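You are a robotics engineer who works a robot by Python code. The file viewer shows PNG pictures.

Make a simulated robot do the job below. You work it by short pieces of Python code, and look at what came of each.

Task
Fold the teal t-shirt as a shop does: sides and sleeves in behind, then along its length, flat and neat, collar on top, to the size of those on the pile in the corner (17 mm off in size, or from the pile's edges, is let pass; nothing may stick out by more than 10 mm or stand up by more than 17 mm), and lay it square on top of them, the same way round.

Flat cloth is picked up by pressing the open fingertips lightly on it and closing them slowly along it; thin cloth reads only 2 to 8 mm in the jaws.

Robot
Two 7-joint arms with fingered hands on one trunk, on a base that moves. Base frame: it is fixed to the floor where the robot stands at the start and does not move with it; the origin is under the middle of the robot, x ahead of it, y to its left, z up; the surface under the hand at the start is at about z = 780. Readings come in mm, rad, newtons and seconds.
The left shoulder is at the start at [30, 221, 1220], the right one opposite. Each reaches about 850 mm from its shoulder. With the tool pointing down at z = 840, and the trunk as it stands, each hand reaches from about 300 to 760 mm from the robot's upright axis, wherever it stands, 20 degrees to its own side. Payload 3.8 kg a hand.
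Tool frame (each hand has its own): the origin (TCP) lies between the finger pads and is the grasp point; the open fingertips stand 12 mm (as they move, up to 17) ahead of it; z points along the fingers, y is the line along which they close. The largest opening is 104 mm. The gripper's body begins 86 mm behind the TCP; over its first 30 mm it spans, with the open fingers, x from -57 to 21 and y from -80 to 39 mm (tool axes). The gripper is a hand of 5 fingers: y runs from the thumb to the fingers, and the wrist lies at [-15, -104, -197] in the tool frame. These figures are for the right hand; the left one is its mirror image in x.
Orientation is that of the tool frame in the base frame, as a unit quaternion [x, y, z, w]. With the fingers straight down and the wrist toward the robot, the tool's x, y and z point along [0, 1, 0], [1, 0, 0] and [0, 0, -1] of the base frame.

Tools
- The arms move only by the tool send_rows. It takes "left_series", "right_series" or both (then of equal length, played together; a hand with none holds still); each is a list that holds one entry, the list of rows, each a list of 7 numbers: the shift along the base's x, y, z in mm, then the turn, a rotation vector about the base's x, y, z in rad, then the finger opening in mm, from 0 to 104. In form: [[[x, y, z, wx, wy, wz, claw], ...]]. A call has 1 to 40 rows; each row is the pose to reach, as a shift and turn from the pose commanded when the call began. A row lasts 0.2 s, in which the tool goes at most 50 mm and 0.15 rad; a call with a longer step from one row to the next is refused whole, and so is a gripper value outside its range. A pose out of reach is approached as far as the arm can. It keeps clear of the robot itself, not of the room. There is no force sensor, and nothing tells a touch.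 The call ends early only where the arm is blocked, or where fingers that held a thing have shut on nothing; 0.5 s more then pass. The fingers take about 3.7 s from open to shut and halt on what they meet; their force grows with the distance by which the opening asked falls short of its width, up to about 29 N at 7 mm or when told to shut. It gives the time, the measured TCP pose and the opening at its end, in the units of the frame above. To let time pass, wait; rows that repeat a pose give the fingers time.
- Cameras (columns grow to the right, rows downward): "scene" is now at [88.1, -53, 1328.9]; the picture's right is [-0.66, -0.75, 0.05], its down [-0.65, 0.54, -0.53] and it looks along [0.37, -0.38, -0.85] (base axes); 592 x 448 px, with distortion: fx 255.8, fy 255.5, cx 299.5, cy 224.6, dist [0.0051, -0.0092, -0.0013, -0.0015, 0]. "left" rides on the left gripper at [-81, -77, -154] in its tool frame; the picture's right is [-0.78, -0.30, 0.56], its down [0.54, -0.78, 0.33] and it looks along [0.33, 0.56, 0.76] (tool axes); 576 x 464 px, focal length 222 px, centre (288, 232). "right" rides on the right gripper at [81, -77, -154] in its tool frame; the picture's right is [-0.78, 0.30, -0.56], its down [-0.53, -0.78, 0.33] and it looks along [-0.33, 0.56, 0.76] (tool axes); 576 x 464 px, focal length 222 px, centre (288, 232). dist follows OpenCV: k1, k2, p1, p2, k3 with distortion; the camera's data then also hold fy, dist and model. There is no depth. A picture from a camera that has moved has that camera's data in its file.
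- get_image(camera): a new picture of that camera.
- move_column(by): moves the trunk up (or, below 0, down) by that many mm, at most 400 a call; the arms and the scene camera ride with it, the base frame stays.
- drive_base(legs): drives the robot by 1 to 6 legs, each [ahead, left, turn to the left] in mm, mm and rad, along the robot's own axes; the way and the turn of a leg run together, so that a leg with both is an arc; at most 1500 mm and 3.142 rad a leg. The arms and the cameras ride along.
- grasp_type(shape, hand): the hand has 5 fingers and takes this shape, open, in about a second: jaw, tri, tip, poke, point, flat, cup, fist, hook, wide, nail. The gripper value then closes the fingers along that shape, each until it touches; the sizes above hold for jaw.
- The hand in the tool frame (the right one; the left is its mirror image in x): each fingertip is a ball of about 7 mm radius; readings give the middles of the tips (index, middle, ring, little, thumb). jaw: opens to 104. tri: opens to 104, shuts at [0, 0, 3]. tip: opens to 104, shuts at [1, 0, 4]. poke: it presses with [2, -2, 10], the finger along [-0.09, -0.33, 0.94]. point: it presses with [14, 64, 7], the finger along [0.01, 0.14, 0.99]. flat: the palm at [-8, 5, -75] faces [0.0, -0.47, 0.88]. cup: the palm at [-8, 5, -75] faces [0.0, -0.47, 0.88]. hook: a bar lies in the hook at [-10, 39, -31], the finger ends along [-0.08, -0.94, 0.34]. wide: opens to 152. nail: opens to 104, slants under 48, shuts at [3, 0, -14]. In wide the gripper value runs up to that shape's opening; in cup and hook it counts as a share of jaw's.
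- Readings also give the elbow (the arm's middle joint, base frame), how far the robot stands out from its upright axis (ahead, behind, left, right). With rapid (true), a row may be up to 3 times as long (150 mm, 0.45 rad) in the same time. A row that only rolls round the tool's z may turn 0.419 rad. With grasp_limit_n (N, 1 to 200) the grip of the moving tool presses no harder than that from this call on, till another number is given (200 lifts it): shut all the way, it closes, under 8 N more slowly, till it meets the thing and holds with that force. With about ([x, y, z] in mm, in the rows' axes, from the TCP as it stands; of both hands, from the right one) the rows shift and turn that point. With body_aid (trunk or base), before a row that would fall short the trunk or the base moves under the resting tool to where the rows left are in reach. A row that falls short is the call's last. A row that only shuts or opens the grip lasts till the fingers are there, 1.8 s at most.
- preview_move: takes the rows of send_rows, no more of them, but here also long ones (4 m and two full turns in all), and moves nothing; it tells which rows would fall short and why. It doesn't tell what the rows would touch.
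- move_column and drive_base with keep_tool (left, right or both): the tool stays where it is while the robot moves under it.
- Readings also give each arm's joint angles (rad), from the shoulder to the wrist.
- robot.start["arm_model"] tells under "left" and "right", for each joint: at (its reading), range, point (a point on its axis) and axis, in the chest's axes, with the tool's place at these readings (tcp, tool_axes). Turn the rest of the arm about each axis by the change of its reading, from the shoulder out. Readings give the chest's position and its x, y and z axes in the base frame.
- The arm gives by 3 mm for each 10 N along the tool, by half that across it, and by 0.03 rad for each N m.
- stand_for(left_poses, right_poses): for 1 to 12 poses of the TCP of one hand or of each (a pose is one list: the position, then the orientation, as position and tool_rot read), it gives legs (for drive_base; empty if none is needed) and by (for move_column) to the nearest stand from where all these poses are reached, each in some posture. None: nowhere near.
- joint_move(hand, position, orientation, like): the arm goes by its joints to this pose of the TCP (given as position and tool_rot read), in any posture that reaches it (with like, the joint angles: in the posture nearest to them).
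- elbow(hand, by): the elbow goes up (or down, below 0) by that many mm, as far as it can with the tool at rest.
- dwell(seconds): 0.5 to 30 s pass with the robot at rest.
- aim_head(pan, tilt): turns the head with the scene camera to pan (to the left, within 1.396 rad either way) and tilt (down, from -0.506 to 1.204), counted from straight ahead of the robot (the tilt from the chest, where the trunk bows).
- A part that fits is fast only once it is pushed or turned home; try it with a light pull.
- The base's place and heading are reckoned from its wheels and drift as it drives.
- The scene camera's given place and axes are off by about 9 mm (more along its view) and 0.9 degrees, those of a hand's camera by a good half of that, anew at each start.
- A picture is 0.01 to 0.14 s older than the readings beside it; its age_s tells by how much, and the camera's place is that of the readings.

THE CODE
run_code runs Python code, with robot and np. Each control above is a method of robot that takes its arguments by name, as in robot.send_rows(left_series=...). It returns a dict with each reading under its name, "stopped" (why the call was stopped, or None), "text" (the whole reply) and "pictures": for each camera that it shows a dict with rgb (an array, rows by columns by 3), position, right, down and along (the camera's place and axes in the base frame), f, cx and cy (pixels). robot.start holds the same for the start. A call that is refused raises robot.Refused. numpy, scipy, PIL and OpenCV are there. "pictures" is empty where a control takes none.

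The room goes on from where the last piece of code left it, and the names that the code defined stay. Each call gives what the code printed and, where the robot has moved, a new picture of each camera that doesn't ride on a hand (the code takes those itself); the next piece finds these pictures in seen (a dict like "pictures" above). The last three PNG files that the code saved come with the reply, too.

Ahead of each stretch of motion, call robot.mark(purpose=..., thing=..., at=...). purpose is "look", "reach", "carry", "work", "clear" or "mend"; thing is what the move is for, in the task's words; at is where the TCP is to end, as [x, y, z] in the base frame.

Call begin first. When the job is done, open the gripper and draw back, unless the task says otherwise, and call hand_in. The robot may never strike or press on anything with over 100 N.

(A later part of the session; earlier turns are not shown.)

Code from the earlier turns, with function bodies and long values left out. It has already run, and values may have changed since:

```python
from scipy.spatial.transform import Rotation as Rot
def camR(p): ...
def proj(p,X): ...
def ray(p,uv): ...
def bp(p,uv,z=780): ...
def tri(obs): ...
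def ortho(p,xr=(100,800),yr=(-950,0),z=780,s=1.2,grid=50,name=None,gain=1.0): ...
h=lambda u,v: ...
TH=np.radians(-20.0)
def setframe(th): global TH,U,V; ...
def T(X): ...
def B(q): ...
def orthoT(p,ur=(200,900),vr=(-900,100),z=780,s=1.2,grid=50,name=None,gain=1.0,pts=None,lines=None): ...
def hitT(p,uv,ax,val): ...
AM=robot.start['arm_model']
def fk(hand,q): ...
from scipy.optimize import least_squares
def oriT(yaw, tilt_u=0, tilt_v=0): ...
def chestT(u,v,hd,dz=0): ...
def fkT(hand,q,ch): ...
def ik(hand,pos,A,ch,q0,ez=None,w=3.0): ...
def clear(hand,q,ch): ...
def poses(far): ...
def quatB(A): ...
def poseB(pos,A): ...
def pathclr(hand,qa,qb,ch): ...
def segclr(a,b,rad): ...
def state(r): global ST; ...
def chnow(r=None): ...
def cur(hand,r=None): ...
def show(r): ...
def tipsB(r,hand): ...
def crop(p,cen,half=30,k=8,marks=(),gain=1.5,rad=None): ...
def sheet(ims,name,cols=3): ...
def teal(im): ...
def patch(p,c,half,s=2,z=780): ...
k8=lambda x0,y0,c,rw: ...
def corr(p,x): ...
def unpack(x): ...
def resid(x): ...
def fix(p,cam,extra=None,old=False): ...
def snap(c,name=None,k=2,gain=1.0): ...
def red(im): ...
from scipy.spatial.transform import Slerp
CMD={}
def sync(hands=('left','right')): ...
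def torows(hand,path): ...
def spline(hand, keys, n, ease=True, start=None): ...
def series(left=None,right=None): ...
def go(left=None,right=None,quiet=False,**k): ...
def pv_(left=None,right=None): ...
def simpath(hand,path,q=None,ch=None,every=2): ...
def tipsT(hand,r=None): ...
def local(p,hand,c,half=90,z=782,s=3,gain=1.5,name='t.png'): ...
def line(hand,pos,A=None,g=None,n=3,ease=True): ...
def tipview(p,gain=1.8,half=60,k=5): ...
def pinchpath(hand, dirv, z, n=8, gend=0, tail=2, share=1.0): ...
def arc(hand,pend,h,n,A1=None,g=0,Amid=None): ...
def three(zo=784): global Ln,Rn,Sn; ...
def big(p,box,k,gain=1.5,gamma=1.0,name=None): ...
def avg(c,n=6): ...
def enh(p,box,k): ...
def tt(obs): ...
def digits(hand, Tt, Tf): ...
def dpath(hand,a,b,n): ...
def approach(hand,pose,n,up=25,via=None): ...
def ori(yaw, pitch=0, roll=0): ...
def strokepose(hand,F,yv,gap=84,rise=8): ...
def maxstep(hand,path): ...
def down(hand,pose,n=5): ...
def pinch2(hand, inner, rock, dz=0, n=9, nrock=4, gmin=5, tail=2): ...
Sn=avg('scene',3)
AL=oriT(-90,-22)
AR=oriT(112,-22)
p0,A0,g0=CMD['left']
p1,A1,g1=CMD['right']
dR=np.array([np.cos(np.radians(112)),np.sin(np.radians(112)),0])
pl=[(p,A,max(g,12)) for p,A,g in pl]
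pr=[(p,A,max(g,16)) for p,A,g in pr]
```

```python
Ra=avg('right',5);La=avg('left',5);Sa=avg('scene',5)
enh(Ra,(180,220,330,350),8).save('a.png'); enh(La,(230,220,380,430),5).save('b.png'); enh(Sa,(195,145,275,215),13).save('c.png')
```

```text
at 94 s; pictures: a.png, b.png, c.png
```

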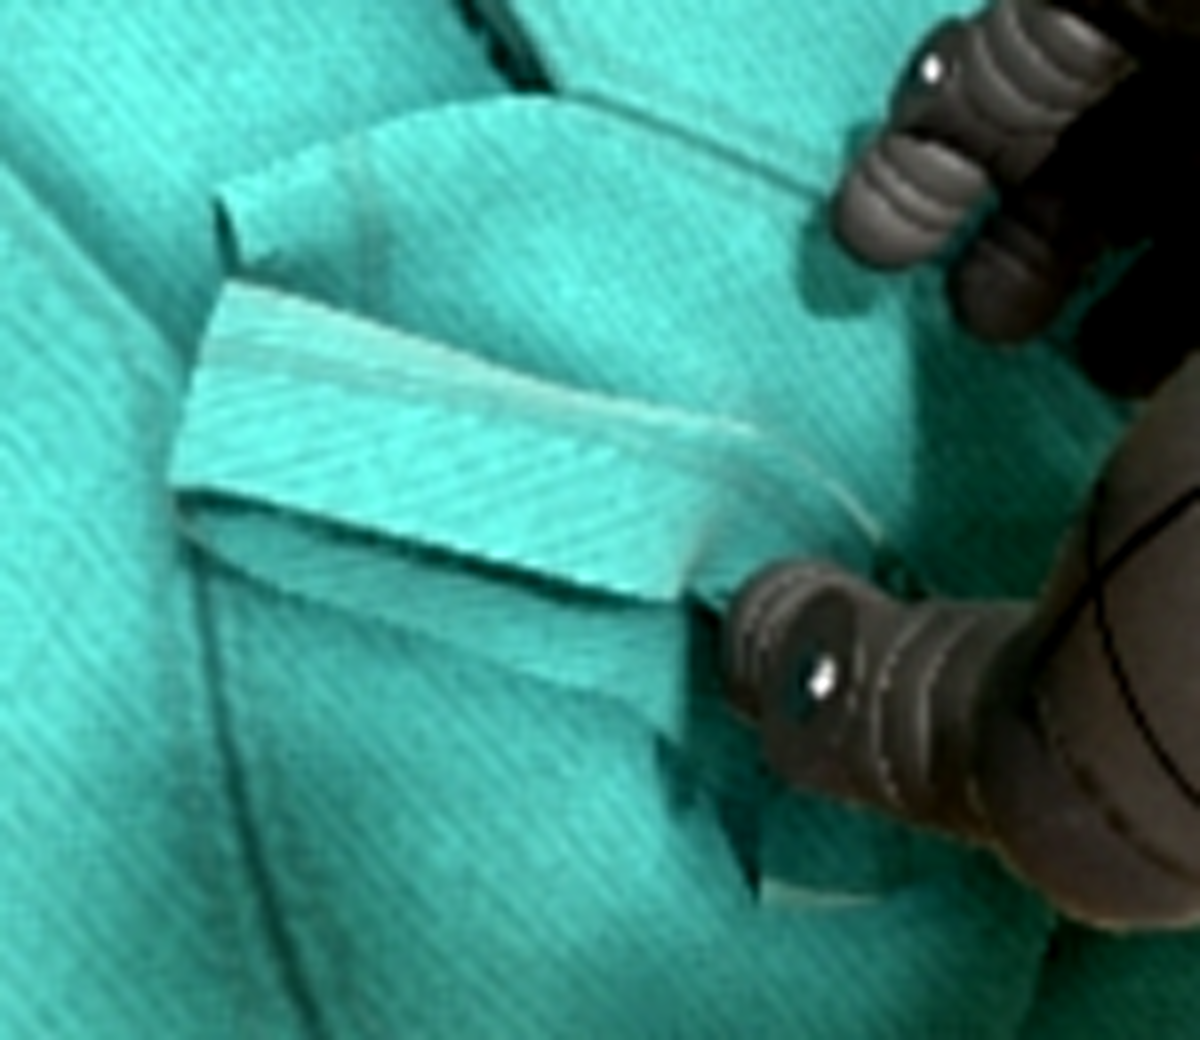

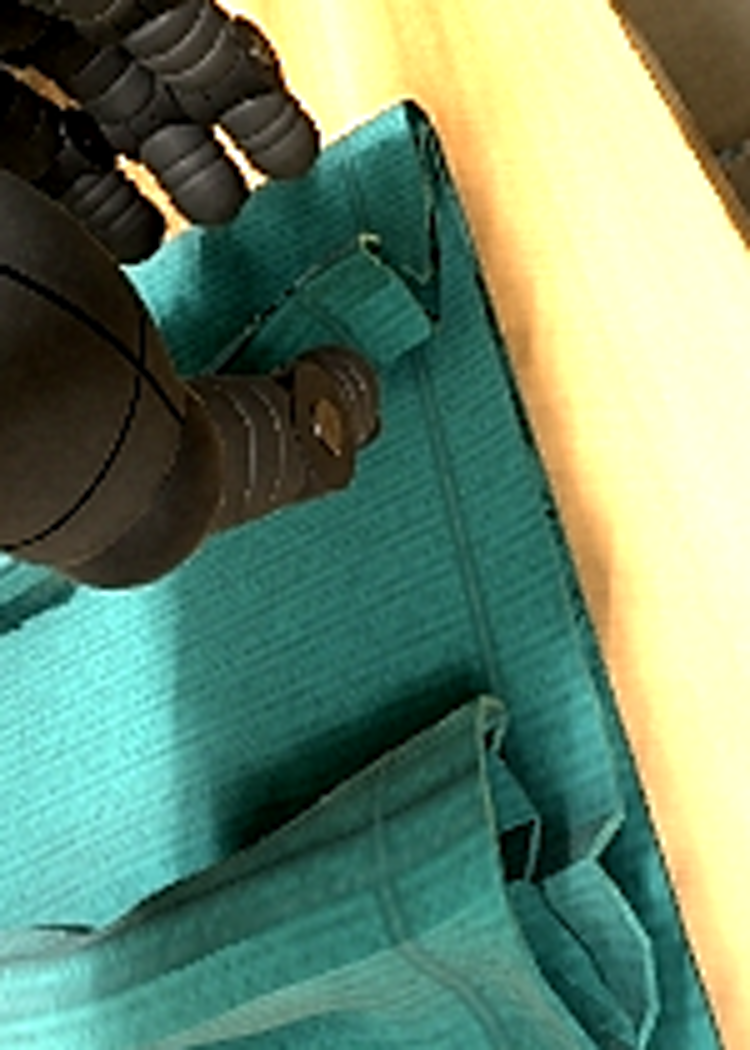

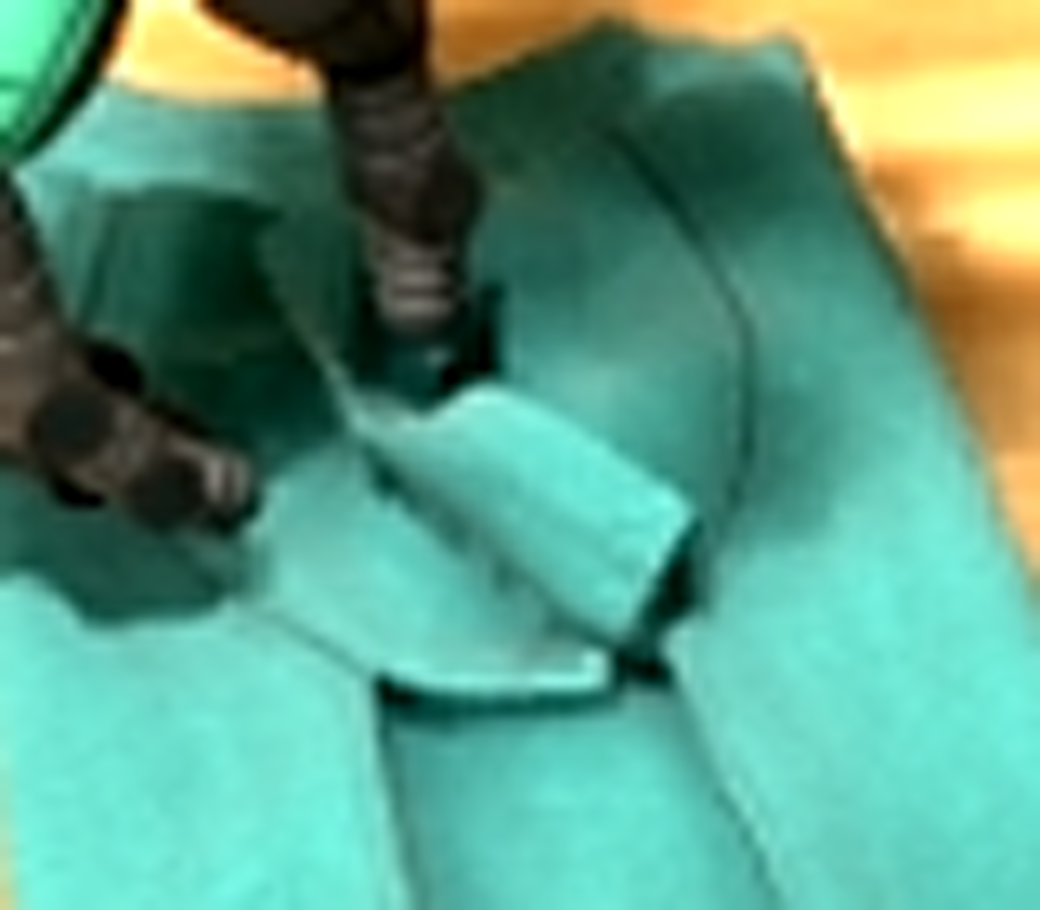

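```python
print('cuff low corner',tt([(Ra,(201.4,280.8)),(Sa,(248.0,184.1))]))
print('cuff mid',tt([(Ra,(264.5,294.3)),(Sa,(231.4,174.1))]))
print('cuff bend low',tt([(Ra,(208.5,254.7)),(Sa,(242.5,193.8))]))
print('cuff tip?',tt([(Ra,(274.5,332.5)),(Sa,(232.8,166.5))]))
print('L sleeve corner',tt([(Ra,(206.7,244.5)),(Sa,(241.0,195.0))]))
print('R armpit',tt([(Ra,(204,287)),(Sa,(246.3,193.5))]))
for z in (790,800,810): print(z,T(bp(La,(303.3,266.8),z)).round(1),T(bp(La,(316.5,284.5),z)).round(1),'left pleat',T(bp(La,(327,359.5),z)).round(1))
sheet([local(La,'left',(330,-230),half=90,z=790,s=4,gain=1.9),local(Sa,None,(330,-230),half=90,z=790,s=4,gain=1.9)],'b.png',2)
```

```text
cuff low corner (array([ 552.6, -243.1,  815.4]), array([0.5, 0.5]))
cuff mid (array([ 592.8, -214.6,  815.1]), array([1.4, 1.4]))
cuff bend low (array([ 539.7, -227. ,  801.9]), array([0.7, 0.7]))
cuff tip? (array([ 625.1, -225.7,  807.4]), array([0.1, 0.1]))
L sleeve corner (array([ 532.6, -222.7,  806.5]), array([0.1, 0.1]))
R armpit (array([ 560. , -243.1,  778.1]), array([2.7, 2.7]))
790 [ 303.  -272.8  790. ] [ 293.8 -246.5  790. ] left pleat [ 299.7 -187.6  790. ]
800 [ 297.7 -263.1  800. ] [ 289.1 -238.6  800. ] left pleat [ 294.6 -183.7  800. ]
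810 [ 292.3 -253.4  810. ] [ 284.3 -230.6  810. ] left pleat [ 289.5 -179.8  810. ]
at 94 s; pictures: b.png
```

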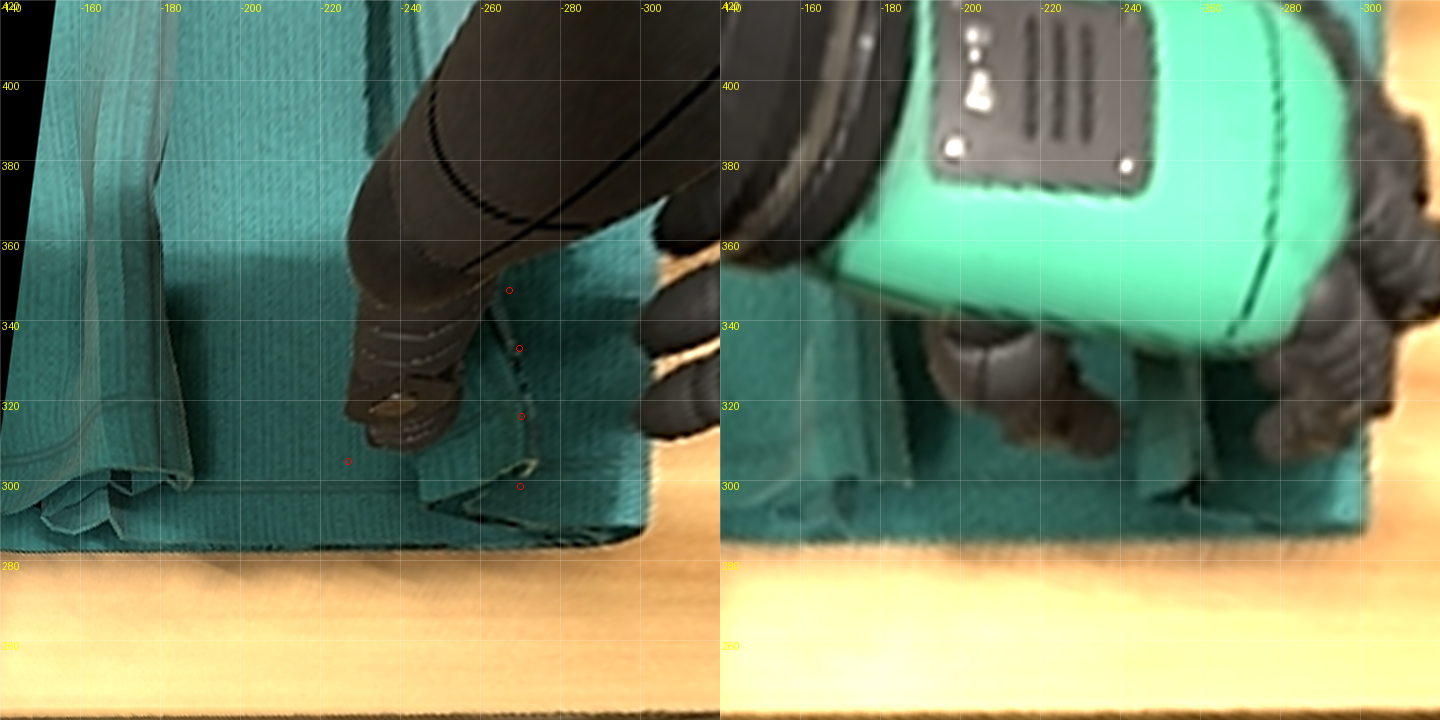

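```python
def dkeys(hand,keys,n):
    ks=[(t,)+digits(hand,a,b) for t,a,b in keys]
    return spline(hand,ks,n,ease=False)
d=np.array([-0.45,0.893,0]); g_=lambda X,dz:np.array(X,float)+d*np.sqrt(48.3**2-dz**2)+[0,0,dz]
pr=dkeys('right',[(0.22,[604,-233,828],g_([604,-233,828],-6)),(0.42,[600,-233,809],g_([600,-233,809],6)),(0.82,[574,-181,805],g_([574,-181,805],8)),(1,[568,-170,825],g_([568,-170,825],6))],13)
pl=dkeys('left',[(0.22,[305,-231,820],[305,-275,820]),(0.42,[305,-230,808],[305,-273,798.5]),(0.82,[305,-191,811],[305,-233,797.5]),(1,[305,-184,832],[305,-227,822])],13)
pl=[(p,A,30) for p,A,g in pl]; pr=[(p,A,34) for p,A,g in pr]
print(maxstep('left',pl),maxstep('right',pr))
r=go(pl,pr,quiet=True)
three()
```

```text
(np.float64(13.2), 0.099) (np.float64(14.8), 0.096)
    left err [-0.6 -0.4  0.2] [ 0.   0.1 -0. ] tips [-6.1, 21.8, 4.3] [11.5, 22.2, 3.9] [0.1, -22.9, 2.3] open 29.2
    right err [-0.3 -0.1  0.3] [ 0.2 -0.2  0.2] tips [6.2, 23.5, 4.6] [-11.6, 24.4, 4.6] [0.3, -25.0, 3.2] open 32.9
at 97 s; pictures: scene, a.png, c.png
```

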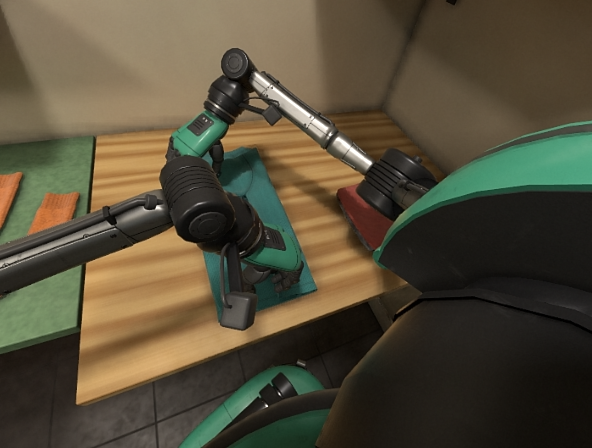

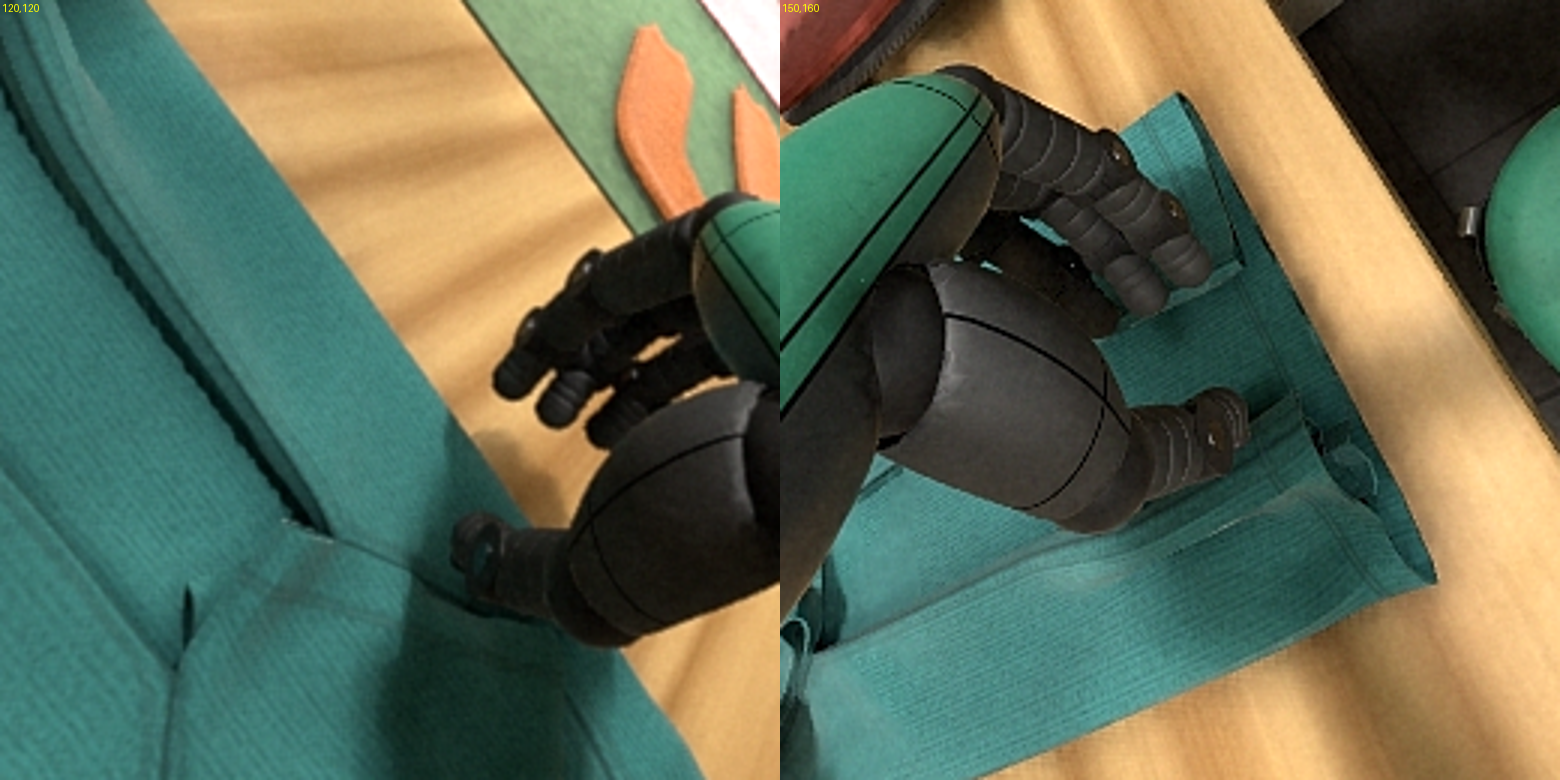

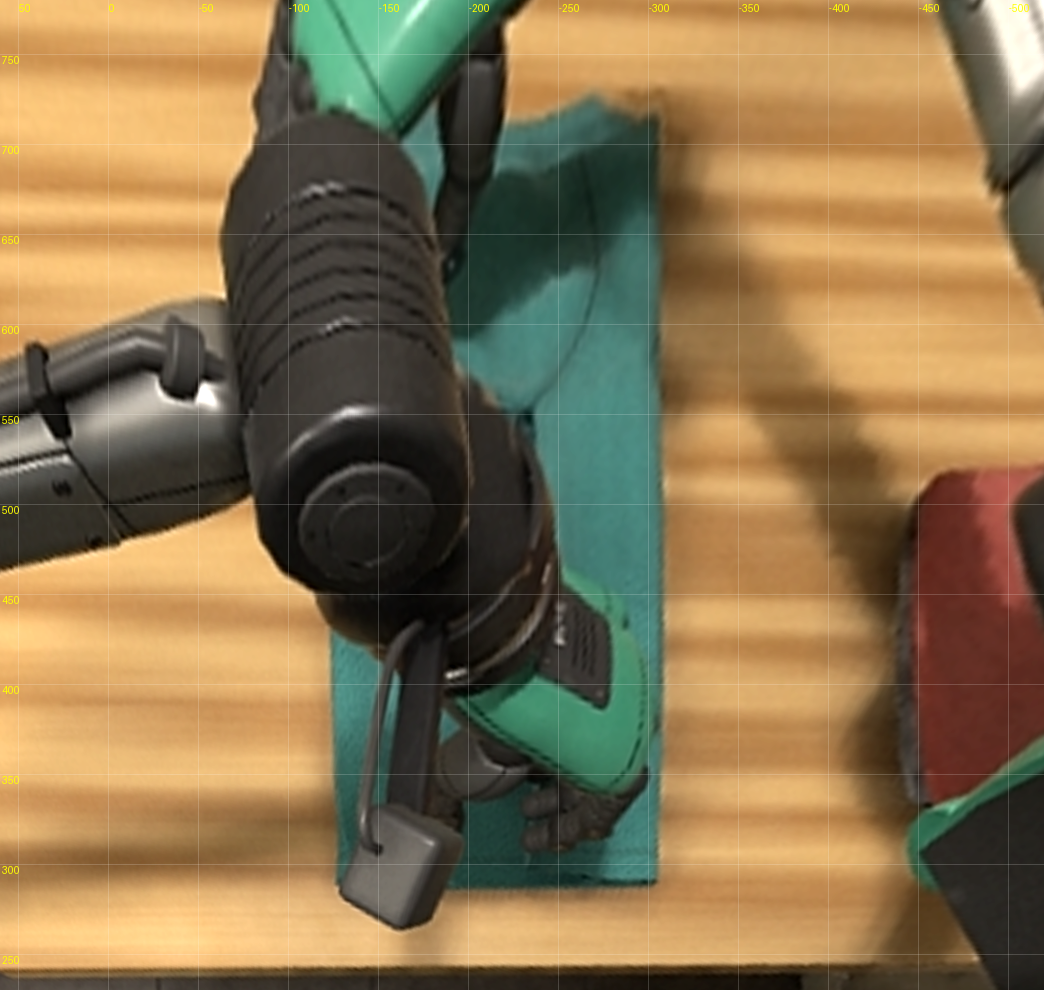

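```python
def chestM(u,v,hd,dz):
    f=-dz/100; Rz=Rot.from_euler('z',hd,degrees=True).as_matrix()
    return np.array([u,v,0])+Rz@np.array([-12+34*f,0,1222.4-103*f]), Rz@Rot.from_euler('y',0.071+0.108*f).as_matrix()
def hpose(hand,toe,pitch=0,roll=0,yaw=0):
    s=1 if hand=='right' else -1
    return ori(yaw+s*toe,pitch,s*roll)
A=hpose('right',22,0,5); print('cam right',A@[81,-77,-154],'wrist',A@[-15,-104,-197]); A=hpose('left',22,0,5); print('cam left',A@[-81,-77,-154])
VC=-215.5
def foldposes():
    out=[]
    for hd,s in (('left',1),('right',-1)):
        out+=[(hd,[308,VC+s*73,790],hpose(hd,22,0,5)),(hd,[345,VC+s*70,900],hpose(hd,18,5,9)),(hd,[495,VC+s*70,965],hpose(hd,12,5,14)),(hd,[640,VC+s*70,900],hpose(hd,8,0,17)),(hd,[685,VC+s*70,812],hpose(hd,6,-8,18)),(hd,[725,VC+s*70,812],hpose(hd,6,5,18))]
    return out
for st in [(0,VC,0,-100),(-20,VC,0,-100),(15,VC,0,-60),(25,VC,0,-40)]:
    ch=chestM(*st); print(st)
    for hd,pos,A in foldposes()[6:]:
        q,e,ea,pts=ik(hd,np.array(pos,float),A,ch,np.array([0.8,0.8,-0.6,1.8,1.0,-1.2,0.3]),1000)
        print('  ',pos,q.round(2),round(e,1),round(ea,1),'elbow',pts[3].round(),'wrist',pts[5].round(),'clr',round(clear(hd,q,ch)))
fp=foldposes()
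print(robot.stand_for(left_poses=[poseB(p,A) for hd,p,A in fp if hd=='left'],right_poses=[poseB(p,A) for hd,p,A in fp if hd=='right'])['text'])
print(ST['stands out'], T(np.array([*ST['robot x, y, heading'][:2],0])))
```

```text
cam right [-96.59286224  33.52675194 160.47359867] wrist [-84.39752851 -68.73337163 194.94301938]
cam left [-96.59286224 -33.52675194 160.47359867]
(0, -215.5, 0, -100)
   [308, -288.5, 790] [ 1.    0.99 -1.45  2.46  0.42 -1.22  1.18] 37.9 2.9 elbow [ 199. -664.  989.] wrist [ 262. -342.  969.] clr 96
   [345, -285.5, 900] [ 1.02  0.89 -0.97  2.46  0.82 -1.45  1.05] 47.9 5.8 elbow [ 223. -648.  991.] wrist [ 308. -346. 1089.] clr 104
   [495, -285.5, 965] [ 1.11  0.8  -0.79  2.2   0.91 -1.42  0.96] 0.0 0.0 elbow [ 249. -632.  999.] wrist [ 390. -371. 1143.] clr 46
   [640, -285.5, 900] [ 1.23  0.55 -0.92  1.52  0.93 -1.19  0.72] 0.0 0.0 elbow [ 297. -569.  999.] wrist [ 547. -371. 1084.] clr 97
   [685, -285.5, 812] [ 1.28  0.35 -1.01  1.04  1.02 -1.07  0.55] 0.0 0.0 elbow [ 320. -514.  998.] wrist [ 615. -368. 1008.] clr 105
   [725, -285.5, 812] [ 1.28  0.37 -1.09  1.02  0.97 -0.79  0.56] 0.0 0.0 elbow [ 318. -518.  997.] wrist [ 614. -373.  985.] clr 105
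(-20, -215.5, 0, -100)
   [308, -288.5, 790] [ 0.98  1.01 -1.39  2.46  0.44 -1.2   1.15] 24.4 1.9 elbow [ 174. -668.  992.] wrist [ 249. -348.  976.] clr 92
   [345, -285.5, 900] [ 1.01  0.92 -0.95  2.46  0.8  -1.41  1.04] 34.6 4.1 elbow [ 197. -655.  993.] wrist [ 291. -353. 1087.] clr 102
   [495, -285.5, 965] [ 1.13  0.77 -0.8   2.12  0.91 -1.4   0.91] 0.0 0.0 elbow [ 236. -624.  999.] wrist [ 390. -371. 1143.] clr 46
   [640, -285.5, 900] [ 1.24  0.49 -0.89  1.41  0.92 -1.19  0.65] 0.0 0.0 elbow [ 285. -553.  999.] wrist [ 547. -371. 1084.] clr 97
   [685, -285.5, 812] [ 1.28  0.24 -0.88  0.87  0.95 -1.08  0.43] 0.0 0.0 elbow [ 307. -485.  999.] wrist [ 615. -368. 1008.] clr 111
   [725, -285.5, 812] [ 1.28  0.27 -0.97  0.85  0.96 -0.8   0.42] 0.0 0.0 elbow [ 306. -490.  998.] wrist [ 614. -373.  985.] clr 112
(15, -215.5, 0, -60)
   [308, -288.5, 790] [ 0.55  1.   -1.23  2.46  0.19 -1.17  1.09] 16.2 0.8 elbow [ 144. -668.  994.] wrist [ 237. -352.  975.] clr 92
   [345, -285.5, 900] [ 0.69  0.88 -0.9   2.46  0.59 -1.37  0.98] 45.0 4.5 elbow [ 186. -647.  992.] wrist [ 300. -350. 1078.] clr 109
   [495, -285.5, 965] [ 0.86  0.75 -0.7   2.21  0.77 -1.4   0.89] 0.0 0.0 elbow [ 230. -621. 1000.] wrist [ 390. -371. 1143.] clr 46
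   [640, -285.5, 900] [ 1.01  0.47 -0.77  1.51  0.79 -1.19  0.64] 0.0 0.0 elbow [ 284. -551. 1000.] wrist [ 547. -371. 1084.] clr 86
   [685, -285.5, 812] [ 1.06  0.23 -0.73  0.97  0.79 -1.09  0.42] 0.0 0.0 elbow [ 307. -485. 1000.] wrist [ 615. -368. 1008.] clr 81
   [725, -285.5, 812] [ 1.06  0.25 -0.8   0.94  0.78 -0.8   0.4 ] 0.0 0.0 elbow [ 306. -489.  999.] wrist [ 614. -373.  985.] clr 82
(25, -215.5, 0, -40)
   [308, -288.5, 790] [ 0.28  0.98 -1.07  2.46  0.1  -1.14  1.01] 3.8 0.1 elbow [ 111. -664.  998.] wrist [ 226. -356.  983.] clr 96
   [345, -285.5, 900] [ 0.5   0.86 -0.85  2.46  0.48 -1.33  0.93] 42.5 3.7 elbow [ 163. -643.  992.] wrist [ 294. -352. 1073.] clr 101
   [495, -285.5, 965] [ 0.73  0.71 -0.66  2.21  0.7  -1.39  0.84] 0.0 0.0 elbow [ 219. -614. 1000.] wrist [ 390. -371. 1143.] clr 46
   [640, -285.5, 900] [ 0.9   0.43 -0.69  1.5   0.72 -1.19  0.59] 0.0 0.0 elbow [ 276. -540. 1000.] wrist [ 547. -371. 1084.] clr 75
   [685, -285.5, 812] [ 0.96  0.15 -0.55  0.95  0.64 -1.1   0.34] 0.0 0.0 elbow [ 301. -465. 1003.] wrist [ 615. -368. 1008.] clr 69
   [725, -285.5, 812] [ 0.96  0.17 -0.61  0.91  0.66 -0.81  0.29] 0.0 0.0 elbow [ 299. -470. 1002.] wrist [ 614. -373.  985.] clr 70
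legs: None
by: None
[600.0, 370.0, 340.0, 480.0] [-7.81213742e-02 -1.40712735e+02  0.00000000e+00]
at 97 s; pictures: scene
```

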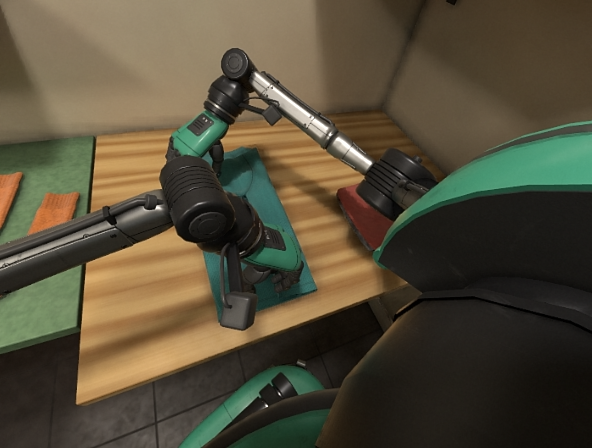

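```python
def ik(hand,pos,A,ch,q0,ez=None,w=3.0,mg=0.02):
    lo,hi=np.array(AM[hand]['range']).T
    def f(q):
        p,Aq,pts=fkT(hand,q,ch)
        e=[p-pos,300*Rot.from_matrix(Aq@A.T).as_rotvec(),w*(q-q0)*0.3]
        if ez is not None: e.append([0.05*(pts[3,2]-ez)])
        return np.concatenate(e)
    s=least_squares(f,np.clip(q0,lo+mg+.005,hi-mg-.005),bounds=(lo+mg,hi-mg))
    p,Aq,pts=fkT(hand,s.x,ch)
    return s.x,np.linalg.norm(p-pos),np.degrees(Rot.from_matrix(Aq@A.T).magnitude()),pts
def foldposes():
    out=[]
    for hd,s in (('left',1),('right',-1)):
        out+=[(hd,[308,VC+s*73,790],hpose(hd,22,0,5)),(hd,[312,VC+s*73,830],hpose(hd,22,0,5)),(hd,[355,VC+s*70,895],hpose(hd,18,-4,9)),(hd,[495,VC+s*70,955],hpose(hd,12,0,14)),(hd,[640,VC+s*70,900],hpose(hd,8,0,17)),(hd,[685,VC+s*70,812],hpose(hd,6,2,18)),(hd,[735,VC+s*70,812],hpose(hd,6,14,18))]
    return out
for st in [(-45,VC,0,-100),(-55,VC,0,-100)]:
    ch=chestM(*st); print(st)
    for hd,pos,A in foldposes()[7:]:
        q,e,ea,pts=ik(hd,np.array(pos,float),A,ch,np.array([0.8,0.8,-0.6,1.8,1.0,-1.2,0.3]),1000)
        print('  ',pos,q.round(2),round(e,1),round(ea,1),'elbow',pts[3].round(),'wrist',pts[5].round(),'clr',round(clear(hd,q,ch)))
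fp=foldposes()
print(robot.stand_for(left_poses=[poseB(p,A) for hd,p,A in fp if hd=='left'],right_poses=[poseB(p,A) for hd,p,A in fp if hd=='right'])['text'])
Rz20=Rot.from_euler('z',20,degrees=True).as_matrix()
def pre(p,A,st=(-50,VC)): return Rz20@(np.array(p,float)-[st[0],st[1],0])+[0,-140.7,0], Rz20@A
tl_,Al_=pre([314,VC+73,845],hpose('left',22,0,5)); tr_,Ar_=pre([314,VC-73,845],hpose('right',22,0,5)); print(tl_,tr_)
p0,A0,g0=CMD['left']; p1,A1,g1=CMD['right']
mid=lambda A,Bm,t:Slerp([0,1],Rot.from_matrix([A,Bm]))(t).as_matrix()
pl=spline('left',[(0.3,[312,-120,850],mid(A0,Al_,0.3),30),(0.8,tl_+[0,-8,3],mid(A0,Al_,0.9),30),(1,tl_,Al_,30)],15)
pr=spline('right',[(0.35,[525,-160,858],mid(A1,Ar_,0.35),32),(1,tr_,Ar_,30)],15)
print(maxstep('left',pl),maxstep('right',pr)); pv_(pl,pr); simpath('left',pl,every=3); simpath('right',pr,every=3)
```

```text
(-45, -215.5, 0, -100)
   [308, -288.5, 790] [ 0.96  1.05 -1.34  2.49  0.44 -1.19  1.13] 0.1 0.0 elbow [ 140. -676.  997.] wrist [ 223. -357.  985.] clr 84
   [312, -288.5, 830] [ 0.98  1.01 -1.19  2.49  0.61 -1.29  1.06] 11.2 1.1 elbow [ 152. -669.  996.] wrist [ 241. -353. 1023.] clr 91
   [355, -285.5, 895] [ 1.05  0.92 -0.94  2.41  0.91 -1.45  1.02] 0.0 0.0 elbow [ 177. -654.  999.] wrist [ 283. -357. 1094.] clr 94
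   [495, -285.5, 955] [ 1.17  0.69 -0.81  1.96  0.95 -1.44  0.84] 0.0 0.0 elbow [ 228. -605.  999.] wrist [ 406. -368. 1143.] clr 48
   [640, -285.5, 900] [ 1.26  0.4  -0.83  1.27  0.89 -1.19  0.56] 0.0 0.0 elbow [ 270. -529.  999.] wrist [ 547. -371. 1084.] clr 97
   [685, -285.5, 812] [ 1.28  0.3  -1.    0.91  0.97 -0.86  0.46] 0.0 0.0 elbow [ 279. -499.  998.] wrist [ 583. -372.  991.] clr 122
   [735, -285.5, 812] [ 1.28  0.19 -0.93  0.69  0.96 -0.59  0.28] 0.0 0.0 elbow [ 284. -469.  997.] wrist [ 598. -376.  964.] clr 121
(-55, -215.5, 0, -100)
   [308, -288.5, 790] [ 0.97  1.04 -1.33  2.46  0.47 -1.18  1.12] 0.0 0.0 elbow [ 134. -674.  997.] wrist [ 223. -357.  985.] clr 86
   [312, -288.5, 830] [ 0.97  1.02 -1.18  2.49  0.61 -1.28  1.05] 4.2 0.4 elbow [ 140. -671.  997.] wrist [ 232. -356. 1024.] clr 89
   [355, -285.5, 895] [ 1.06  0.91 -0.95  2.38  0.91 -1.44  1.  ] 0.0 0.0 elbow [ 170. -651.  999.] wrist [ 283. -357. 1094.] clr 94
   [495, -285.5, 955] [ 1.18  0.67 -0.81  1.91  0.95 -1.43  0.81] 0.0 0.0 elbow [ 222. -600.  999.] wrist [ 406. -368. 1143.] clr 48
   [640, -285.5, 900] [ 1.26  0.36 -0.79  1.2   0.87 -1.19  0.51] 0.0 0.0 elbow [ 264. -518.  999.] wrist [ 547. -371. 1084.] clr 97
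   [685, -285.5, 812] [ 1.28  0.24 -0.91  0.82  0.94 -0.87  0.39] 0.0 0.0 elbow [ 273. -482.  998.] wrist [ 583. -372.  991.] clr 125
   [735, -285.5, 812] [ 1.28  0.08 -0.67  0.54  0.85 -0.61  0.1 ] 0.0 0.0 elbow [ 277. -441. 1001.] wrist [ 598. -376.  964.] clr 123
legs: [[75.0, 225.0, 0.0], [0.0, 0.0, -0.524]]
by: -100.0
[317.0806435   52.39289349 845.        ] [367.01558443 -84.80222915 845.        ]
(np.float64(34.5), 0.155) (np.float64(23.1), 0.109)
left hand would fall short: row 13, 14, 15 (row 13: joint 4 at its end (1 is at the shoulder); short by 4.0 mm and 0.052 rad; the last pose is in reach with the trunk moved by 50.0 mm; with body_aid the robot looks for a place from which the rows are in reach)
right hand would fall short: row 15 (row 15: joint 4 at its end (1 is at the shoulder); short by 17.0 mm and 0.052 rad; the last pose is in reach with the trunk moved by 250.0 mm; with body_aid the robot looks for a place from which the rows are in reach)
left fingertips at the last pose, as now bent (base frame): [[333.0, -74.0, 842.0], [340.0, -58.0, 840.0], [346.0, -42.0, 842.0], [354.0, -28.0, 853.0], [294.0, -51.0, 842.0]]
right fingertips at the last pose, as now bent (base frame): [[336.0, -190.0, 842.0], [342.0, -206.0, 840.0], [349.0, -222.0, 843.0], [356.0, -236.0, 853.0], [293.0, -214.0, 842.0]]
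2 [ 1.4   0.25 -1.48  2.04  1.23 -1.24  0.07] 0.0 elbow [ 223.  225. 1016.] wrist [ 305.  -91. 1055.] clr 326
5 [ 1.36  0.54 -1.43  2.26  1.07 -1.23  0.37] 0.0 elbow [ 171.  291. 1014.] wrist [ 278.  -17. 1057.] clr 383
8 [ 1.26  0.92 -1.35  2.45  0.91 -1.17  0.67] 0.0 elbow [  76.  353. 1025.] wrist [ 243.   70. 1050.] clr 470
11 [ 1.28  1.05 -1.4   2.49  0.76 -1.19  1.03] 6.1 elbow [  46.  366. 1040.] wrist [ 228.   92. 1043.] clr 501
14 [ 1.51  1.04 -1.63  2.49  0.72 -1.17  1.24] 9.8 elbow [  57.  370. 1069.] wrist [ 227.   89. 1039.] clr 499
2 [ 0.81  0.8  -0.47  1.59  1.65 -1.5  -1.05] 0.0 elbow [ 340. -463.  956.] wrist [ 600. -275. 1030.] clr 107
5 [ 0.65  0.93 -0.39  1.86  1.56 -1.32 -0.68] 0.0 elbow [ 312. -502.  960.] wrist [ 544. -284. 1043.] clr 105
8 [ 0.47  1.02 -0.34  2.17  1.3  -1.17 -0.15] 0.0 elbow [ 285. -530.  965.] wrist [ 464. -265. 1046.] clr 104
11 [ 0.41  0.93 -0.43  2.43  0.86 -1.29  0.41] 0.0 elbow [ 275. -516.  940.] wrist [ 376. -221. 1045.] clr 110
14 [ 0.21  0.34 -0.43  2.49  0.3  -1.7   0.33] 10.4 elbow [ 195. -395.  834.] wrist [ 322. -170. 1039.] clr 117
at 97 s; pictures: scene
```

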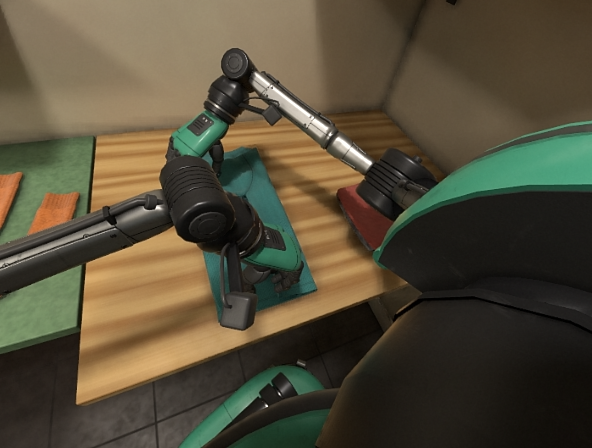

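```python
STA=(-95,VC)
tl_,Al_=pre([314,VC+73,845],hpose('left',22,0,5),STA); tr_,Ar_=pre([314,VC-73,845],hpose('right',22,0,5),STA); print(tl_,tr_)
pl=spline('left',[(0.3,[320,-120,850],mid(A0,Al_,0.28),30),(0.85,tl_+[-2,-8,3],mid(A0,Al_,0.9),30),(1,tl_,Al_,30)],16)
pr=spline('right',[(0.35,[535,-150,858],mid(A1,Ar_,0.35),32),(1,tr_,Ar_,30)],16)
print(maxstep('left',pl),maxstep('right',pr)); o=pv_(pl,pr); simpath('left',pl,every=4); simpath('right',pr,every=4)
```

```text
[359.36681144  67.78379994 845.        ] [409.30175236 -69.4113227  845.        ]
(np.float64(32.1), 0.137) (np.float64(19.0), 0.102)
every row is in reach
left fingertips at the last pose, as now bent (base frame): [[378.0, -74.0, 842.0], [385.0, -58.0, 840.0], [391.0, -42.0, 842.0], [399.0, -28.0, 853.0], [339.0, -51.0, 842.0]]
right fingertips at the last pose, as now bent (base frame): [[381.0, -190.0, 842.0], [387.0, -206.0, 840.0], [394.0, -222.0, 843.0], [401.0, -236.0, 853.0], [338.0, -214.0, 842.0]]
3 [ 1.4   0.31 -1.47  2.07  1.22 -1.23  0.1 ] 0.0 elbow [ 216.  239. 1017.] wrist [ 306.  -75. 1058.] clr 339
7 [ 1.33  0.7  -1.39  2.28  1.05 -1.18  0.42] 0.0 elbow [ 136.  321. 1019.] wrist [ 284.   29. 1055.] clr 424
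11 [ 1.25  0.99 -1.3   2.36  0.88 -1.14  0.78] 0.0 elbow [  58.  361. 1030.] wrist [ 266.  106. 1046.] clr 513
15 [ 1.2   1.   -1.29  2.39  0.74 -1.22  1.05] 0.0 elbow [  51.  361. 1025.] wrist [ 256.  104. 1040.] clr 513
3 [ 0.81  0.8  -0.47  1.62  1.62 -1.47 -0.97] 0.0 elbow [ 339. -464.  956.] wrist [ 593. -270. 1035.] clr 107
7 [ 0.63  0.92 -0.4   1.94  1.44 -1.25 -0.45] 0.0 elbow [ 309. -503.  958.] wrist [ 522. -268. 1045.] clr 106
11 [ 0.53  0.89 -0.46  2.26  0.98 -1.26  0.24] 0.0 elbow [ 294. -501.  940.] wrist [ 427. -218. 1045.] clr 109
15 [ 0.55  0.71 -0.64  2.39  0.57 -1.5   0.67] 0.0 elbow [ 292. -457.  904.] wrist [ 353. -163. 1040.] clr 116
at 97 s; pictures: scene
```

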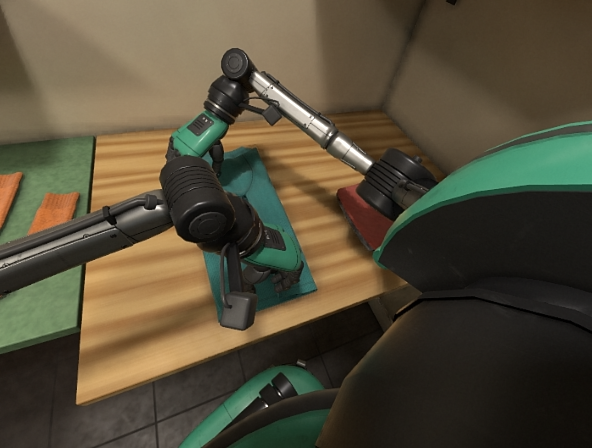

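```python
robot.mark(purpose='reach',thing='teal t-shirt, hem',at=B(np.array([310,VC-73,792.])).tolist())
r=go(pl,pr)
def driveto(u,v,hd,**k):
    x,y,th=ST['robot x, y, heading']; tg=B(np.array([u,v,0.])); dth=TH+np.radians(hd)-th
    d=Rot.from_euler('z',-th-dth/2).apply(tg-[x,y,0])/np.sinc(dth/2/np.pi)
    r=show(robot.drive_base(legs=[[float(d[0]),float(d[1]),float(dth)]],**k))
    x,y,th=r['robot x, y, heading']; print('base T',T(np.array([x,y,0.])).round(1),round(np.degrees(th-TH),2))
    return r
if r['stopped'] is None and r['right_elbow'][2]>880:
    S30=avg('scene',3); orthoT(S30,name='b.png',gain=1.25,ur=(230,780),vr=(-520,60),s=1.8,z=786)
    r=driveto(STA[0],STA[1],0)
    r=show(robot.aim_head(pan=0.0,tilt=0.62))
    Sn=avg('scene',3); orthoT(Sn,name='c.png',gain=1.25,ur=(230,780),vr=(-700,60),s=1.5,z=782)
```

```text
t 101.0 stopped None base [-48.2, -132.2, 0.002] chest [-26.3, -131.0, 1120.4]
  left [359.3  67.1 845.8] y [ 1.   -0.03  0.  ] z [-0.   -0.09 -1.  ] open 29.2 elbow [  51.  360. 1027.] q [ 1.21  1.01 -1.3   2.39  0.74 -1.21  1.05]
  right [409.  -69.8 845.3] y [ 0.74  0.67 -0.  ] z [-0.06  0.06 -1.  ] open 29.8 elbow [ 299. -463.  914.] q [ 0.58  0.75 -0.68  2.4   0.58 -1.47  0.7 ]
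    left err [-0.1 -0.6  0.8] [-0.1  0.   0. ] tips [-6.1, 21.8, 4.3] [11.5, 22.2, 3.9] [0.1, -22.9, 2.3] open 29.2
    right err [-0.3 -0.4  0.3] [-0.1 -0.  -0.1] tips [6.5, 22.1, 4.2] [-11.4, 21.4, 3.9] [0.2, -22.5, 2.3] open 29.8
t 102.8 stopped None base [-171.3, -171.7, -0.343] chest [-148.2, -177.3, 1120.5]
  left [ 308.4 -144.5  846.4] y [ 0.93 -0.37  0.  ] z [-0.03 -0.08 -1.  ] open 29.2 elbow [ 118.  237. 1027.] q [ 1.21  1.01 -1.3   2.39  0.74 -1.21  1.05]
  right [ 308.9 -289.9  845.9] y [0.93 0.38 0.  ] z [-0.03  0.08 -1.  ] open 29.8 elbow [  73. -621.  914.] q [ 0.58  0.75 -0.68  2.39  0.59 -1.48  0.7 ]
base T [-102.2 -219.9    0. ] 0.35
t 104.3 stopped None base [-170.9, -171.6, -0.343] chest [-146.7, -177.0, 1120.5]
  left [ 309.2 -143.8  845.9] y [ 0.93 -0.37  0.  ] z [-0.03 -0.08 -1.  ] open 29.2 elbow [ 119.  237. 1027.] q [ 1.21  1.01 -1.3   2.39  0.74 -1.21  1.05]
  right [ 310.1 -289.1  845.4] y [0.93 0.38 0.  ] z [-0.03  0.08 -1.  ] open 29.8 elbow [  74. -621.  914.] q [ 0.58  0.75 -0.68  2.39  0.59 -1.48  0.7 ]
at 104 s; pictures: scene, b.png, c.png
```

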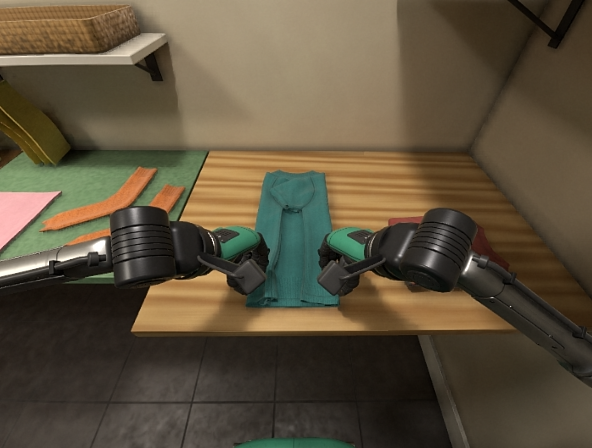

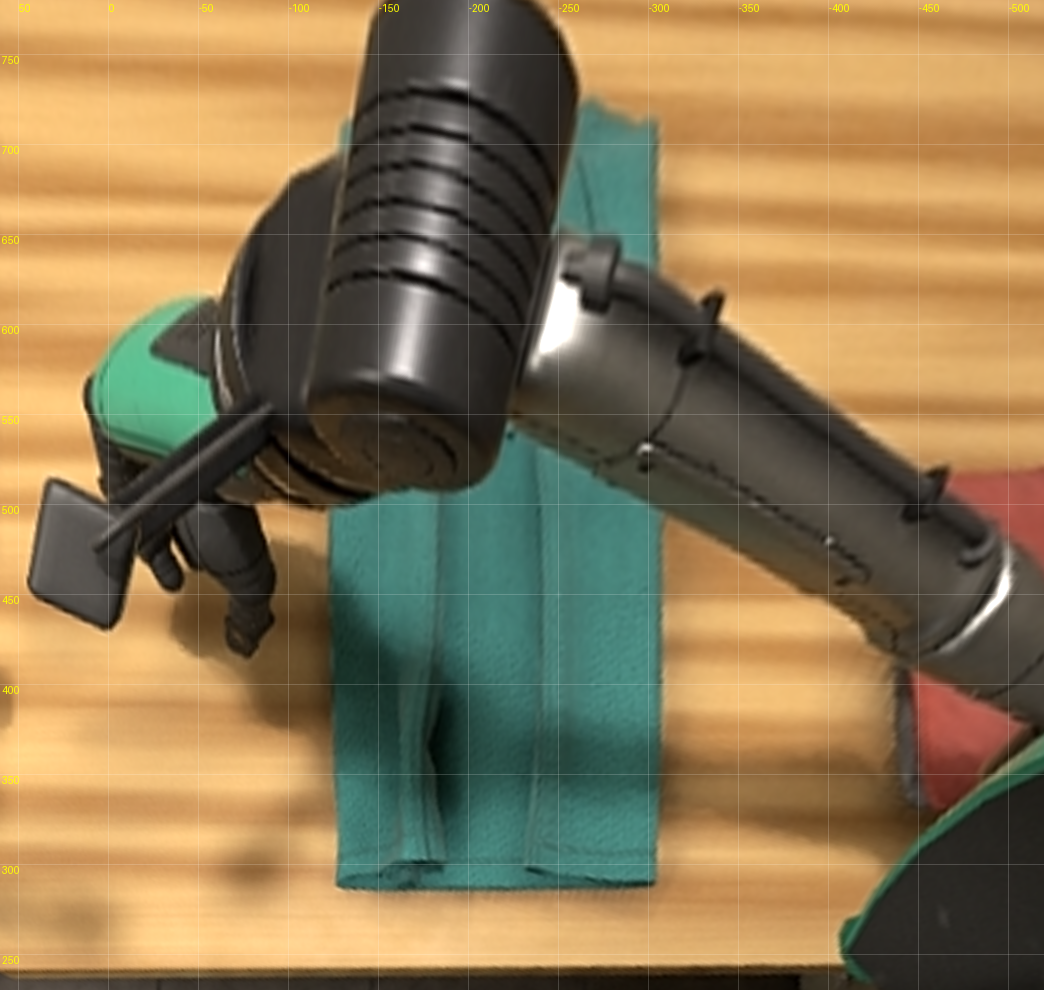

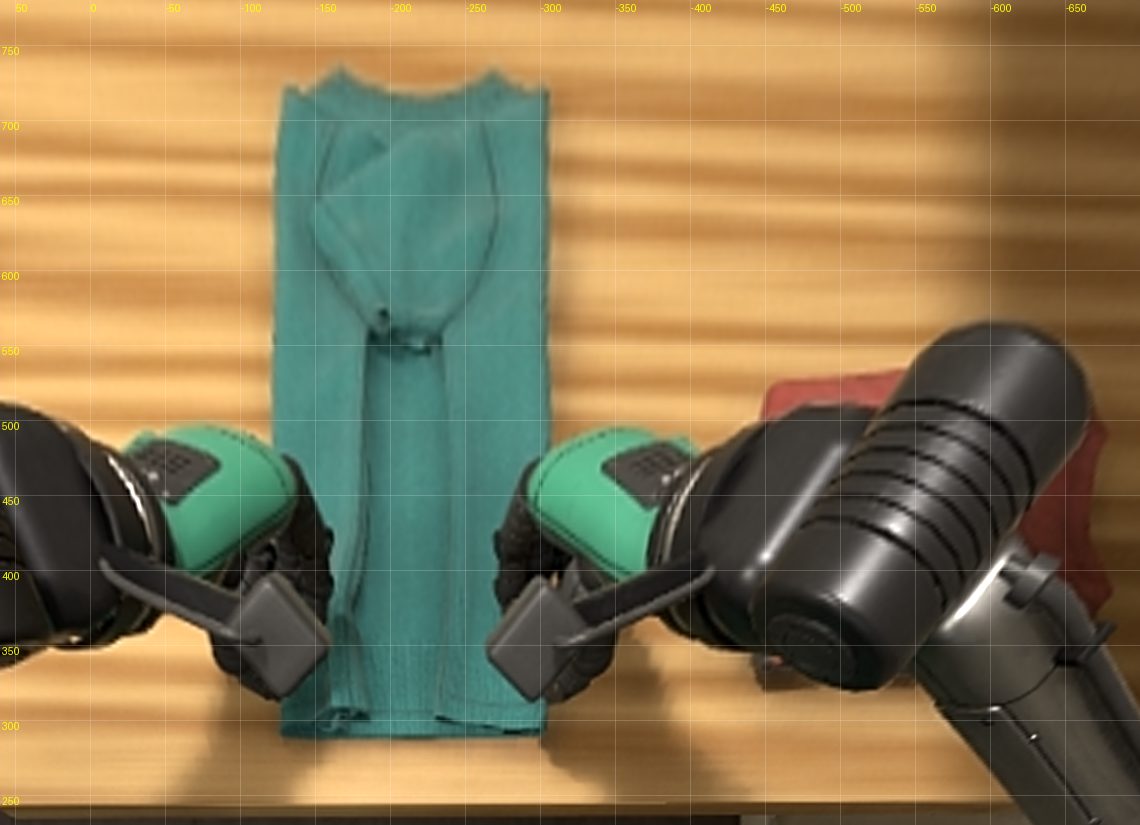

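```python
Rn=avg('right',4);Ln=avg('left',4)
sheet([local(Ln,'left',(330,-180),half=75,z=784,s=4,gain=1.7),local(Rn,'right',(330,-250),half=75,z=784,s=4,gain=1.7)],'a.png',2)
sheet([big(Ln,(200,0,576,464),2,1.5),big(Rn,(0,0,376,464),2,1.5)],'b.png',2)
print(tipsT('left').round(1),tipsT('right').round(1))
```

```text
[[ 327.1 -157.9  842.2]
 [ 334.  -141.8  841. ]
 [ 340.6 -126.2  842.1]
 [ 348.1 -112.1  854.2]
 [ 288.  -135.4  843.6]] [[ 328.  -274.4  841.8]
 [ 334.1 -291.2  840.5]
 [ 341.9 -306.2  842.5]
 [ 350.4 -320.   853.8]
 [ 289.1 -297.2  843.1]]
at 104 s; pictures: a.png, b.png
```

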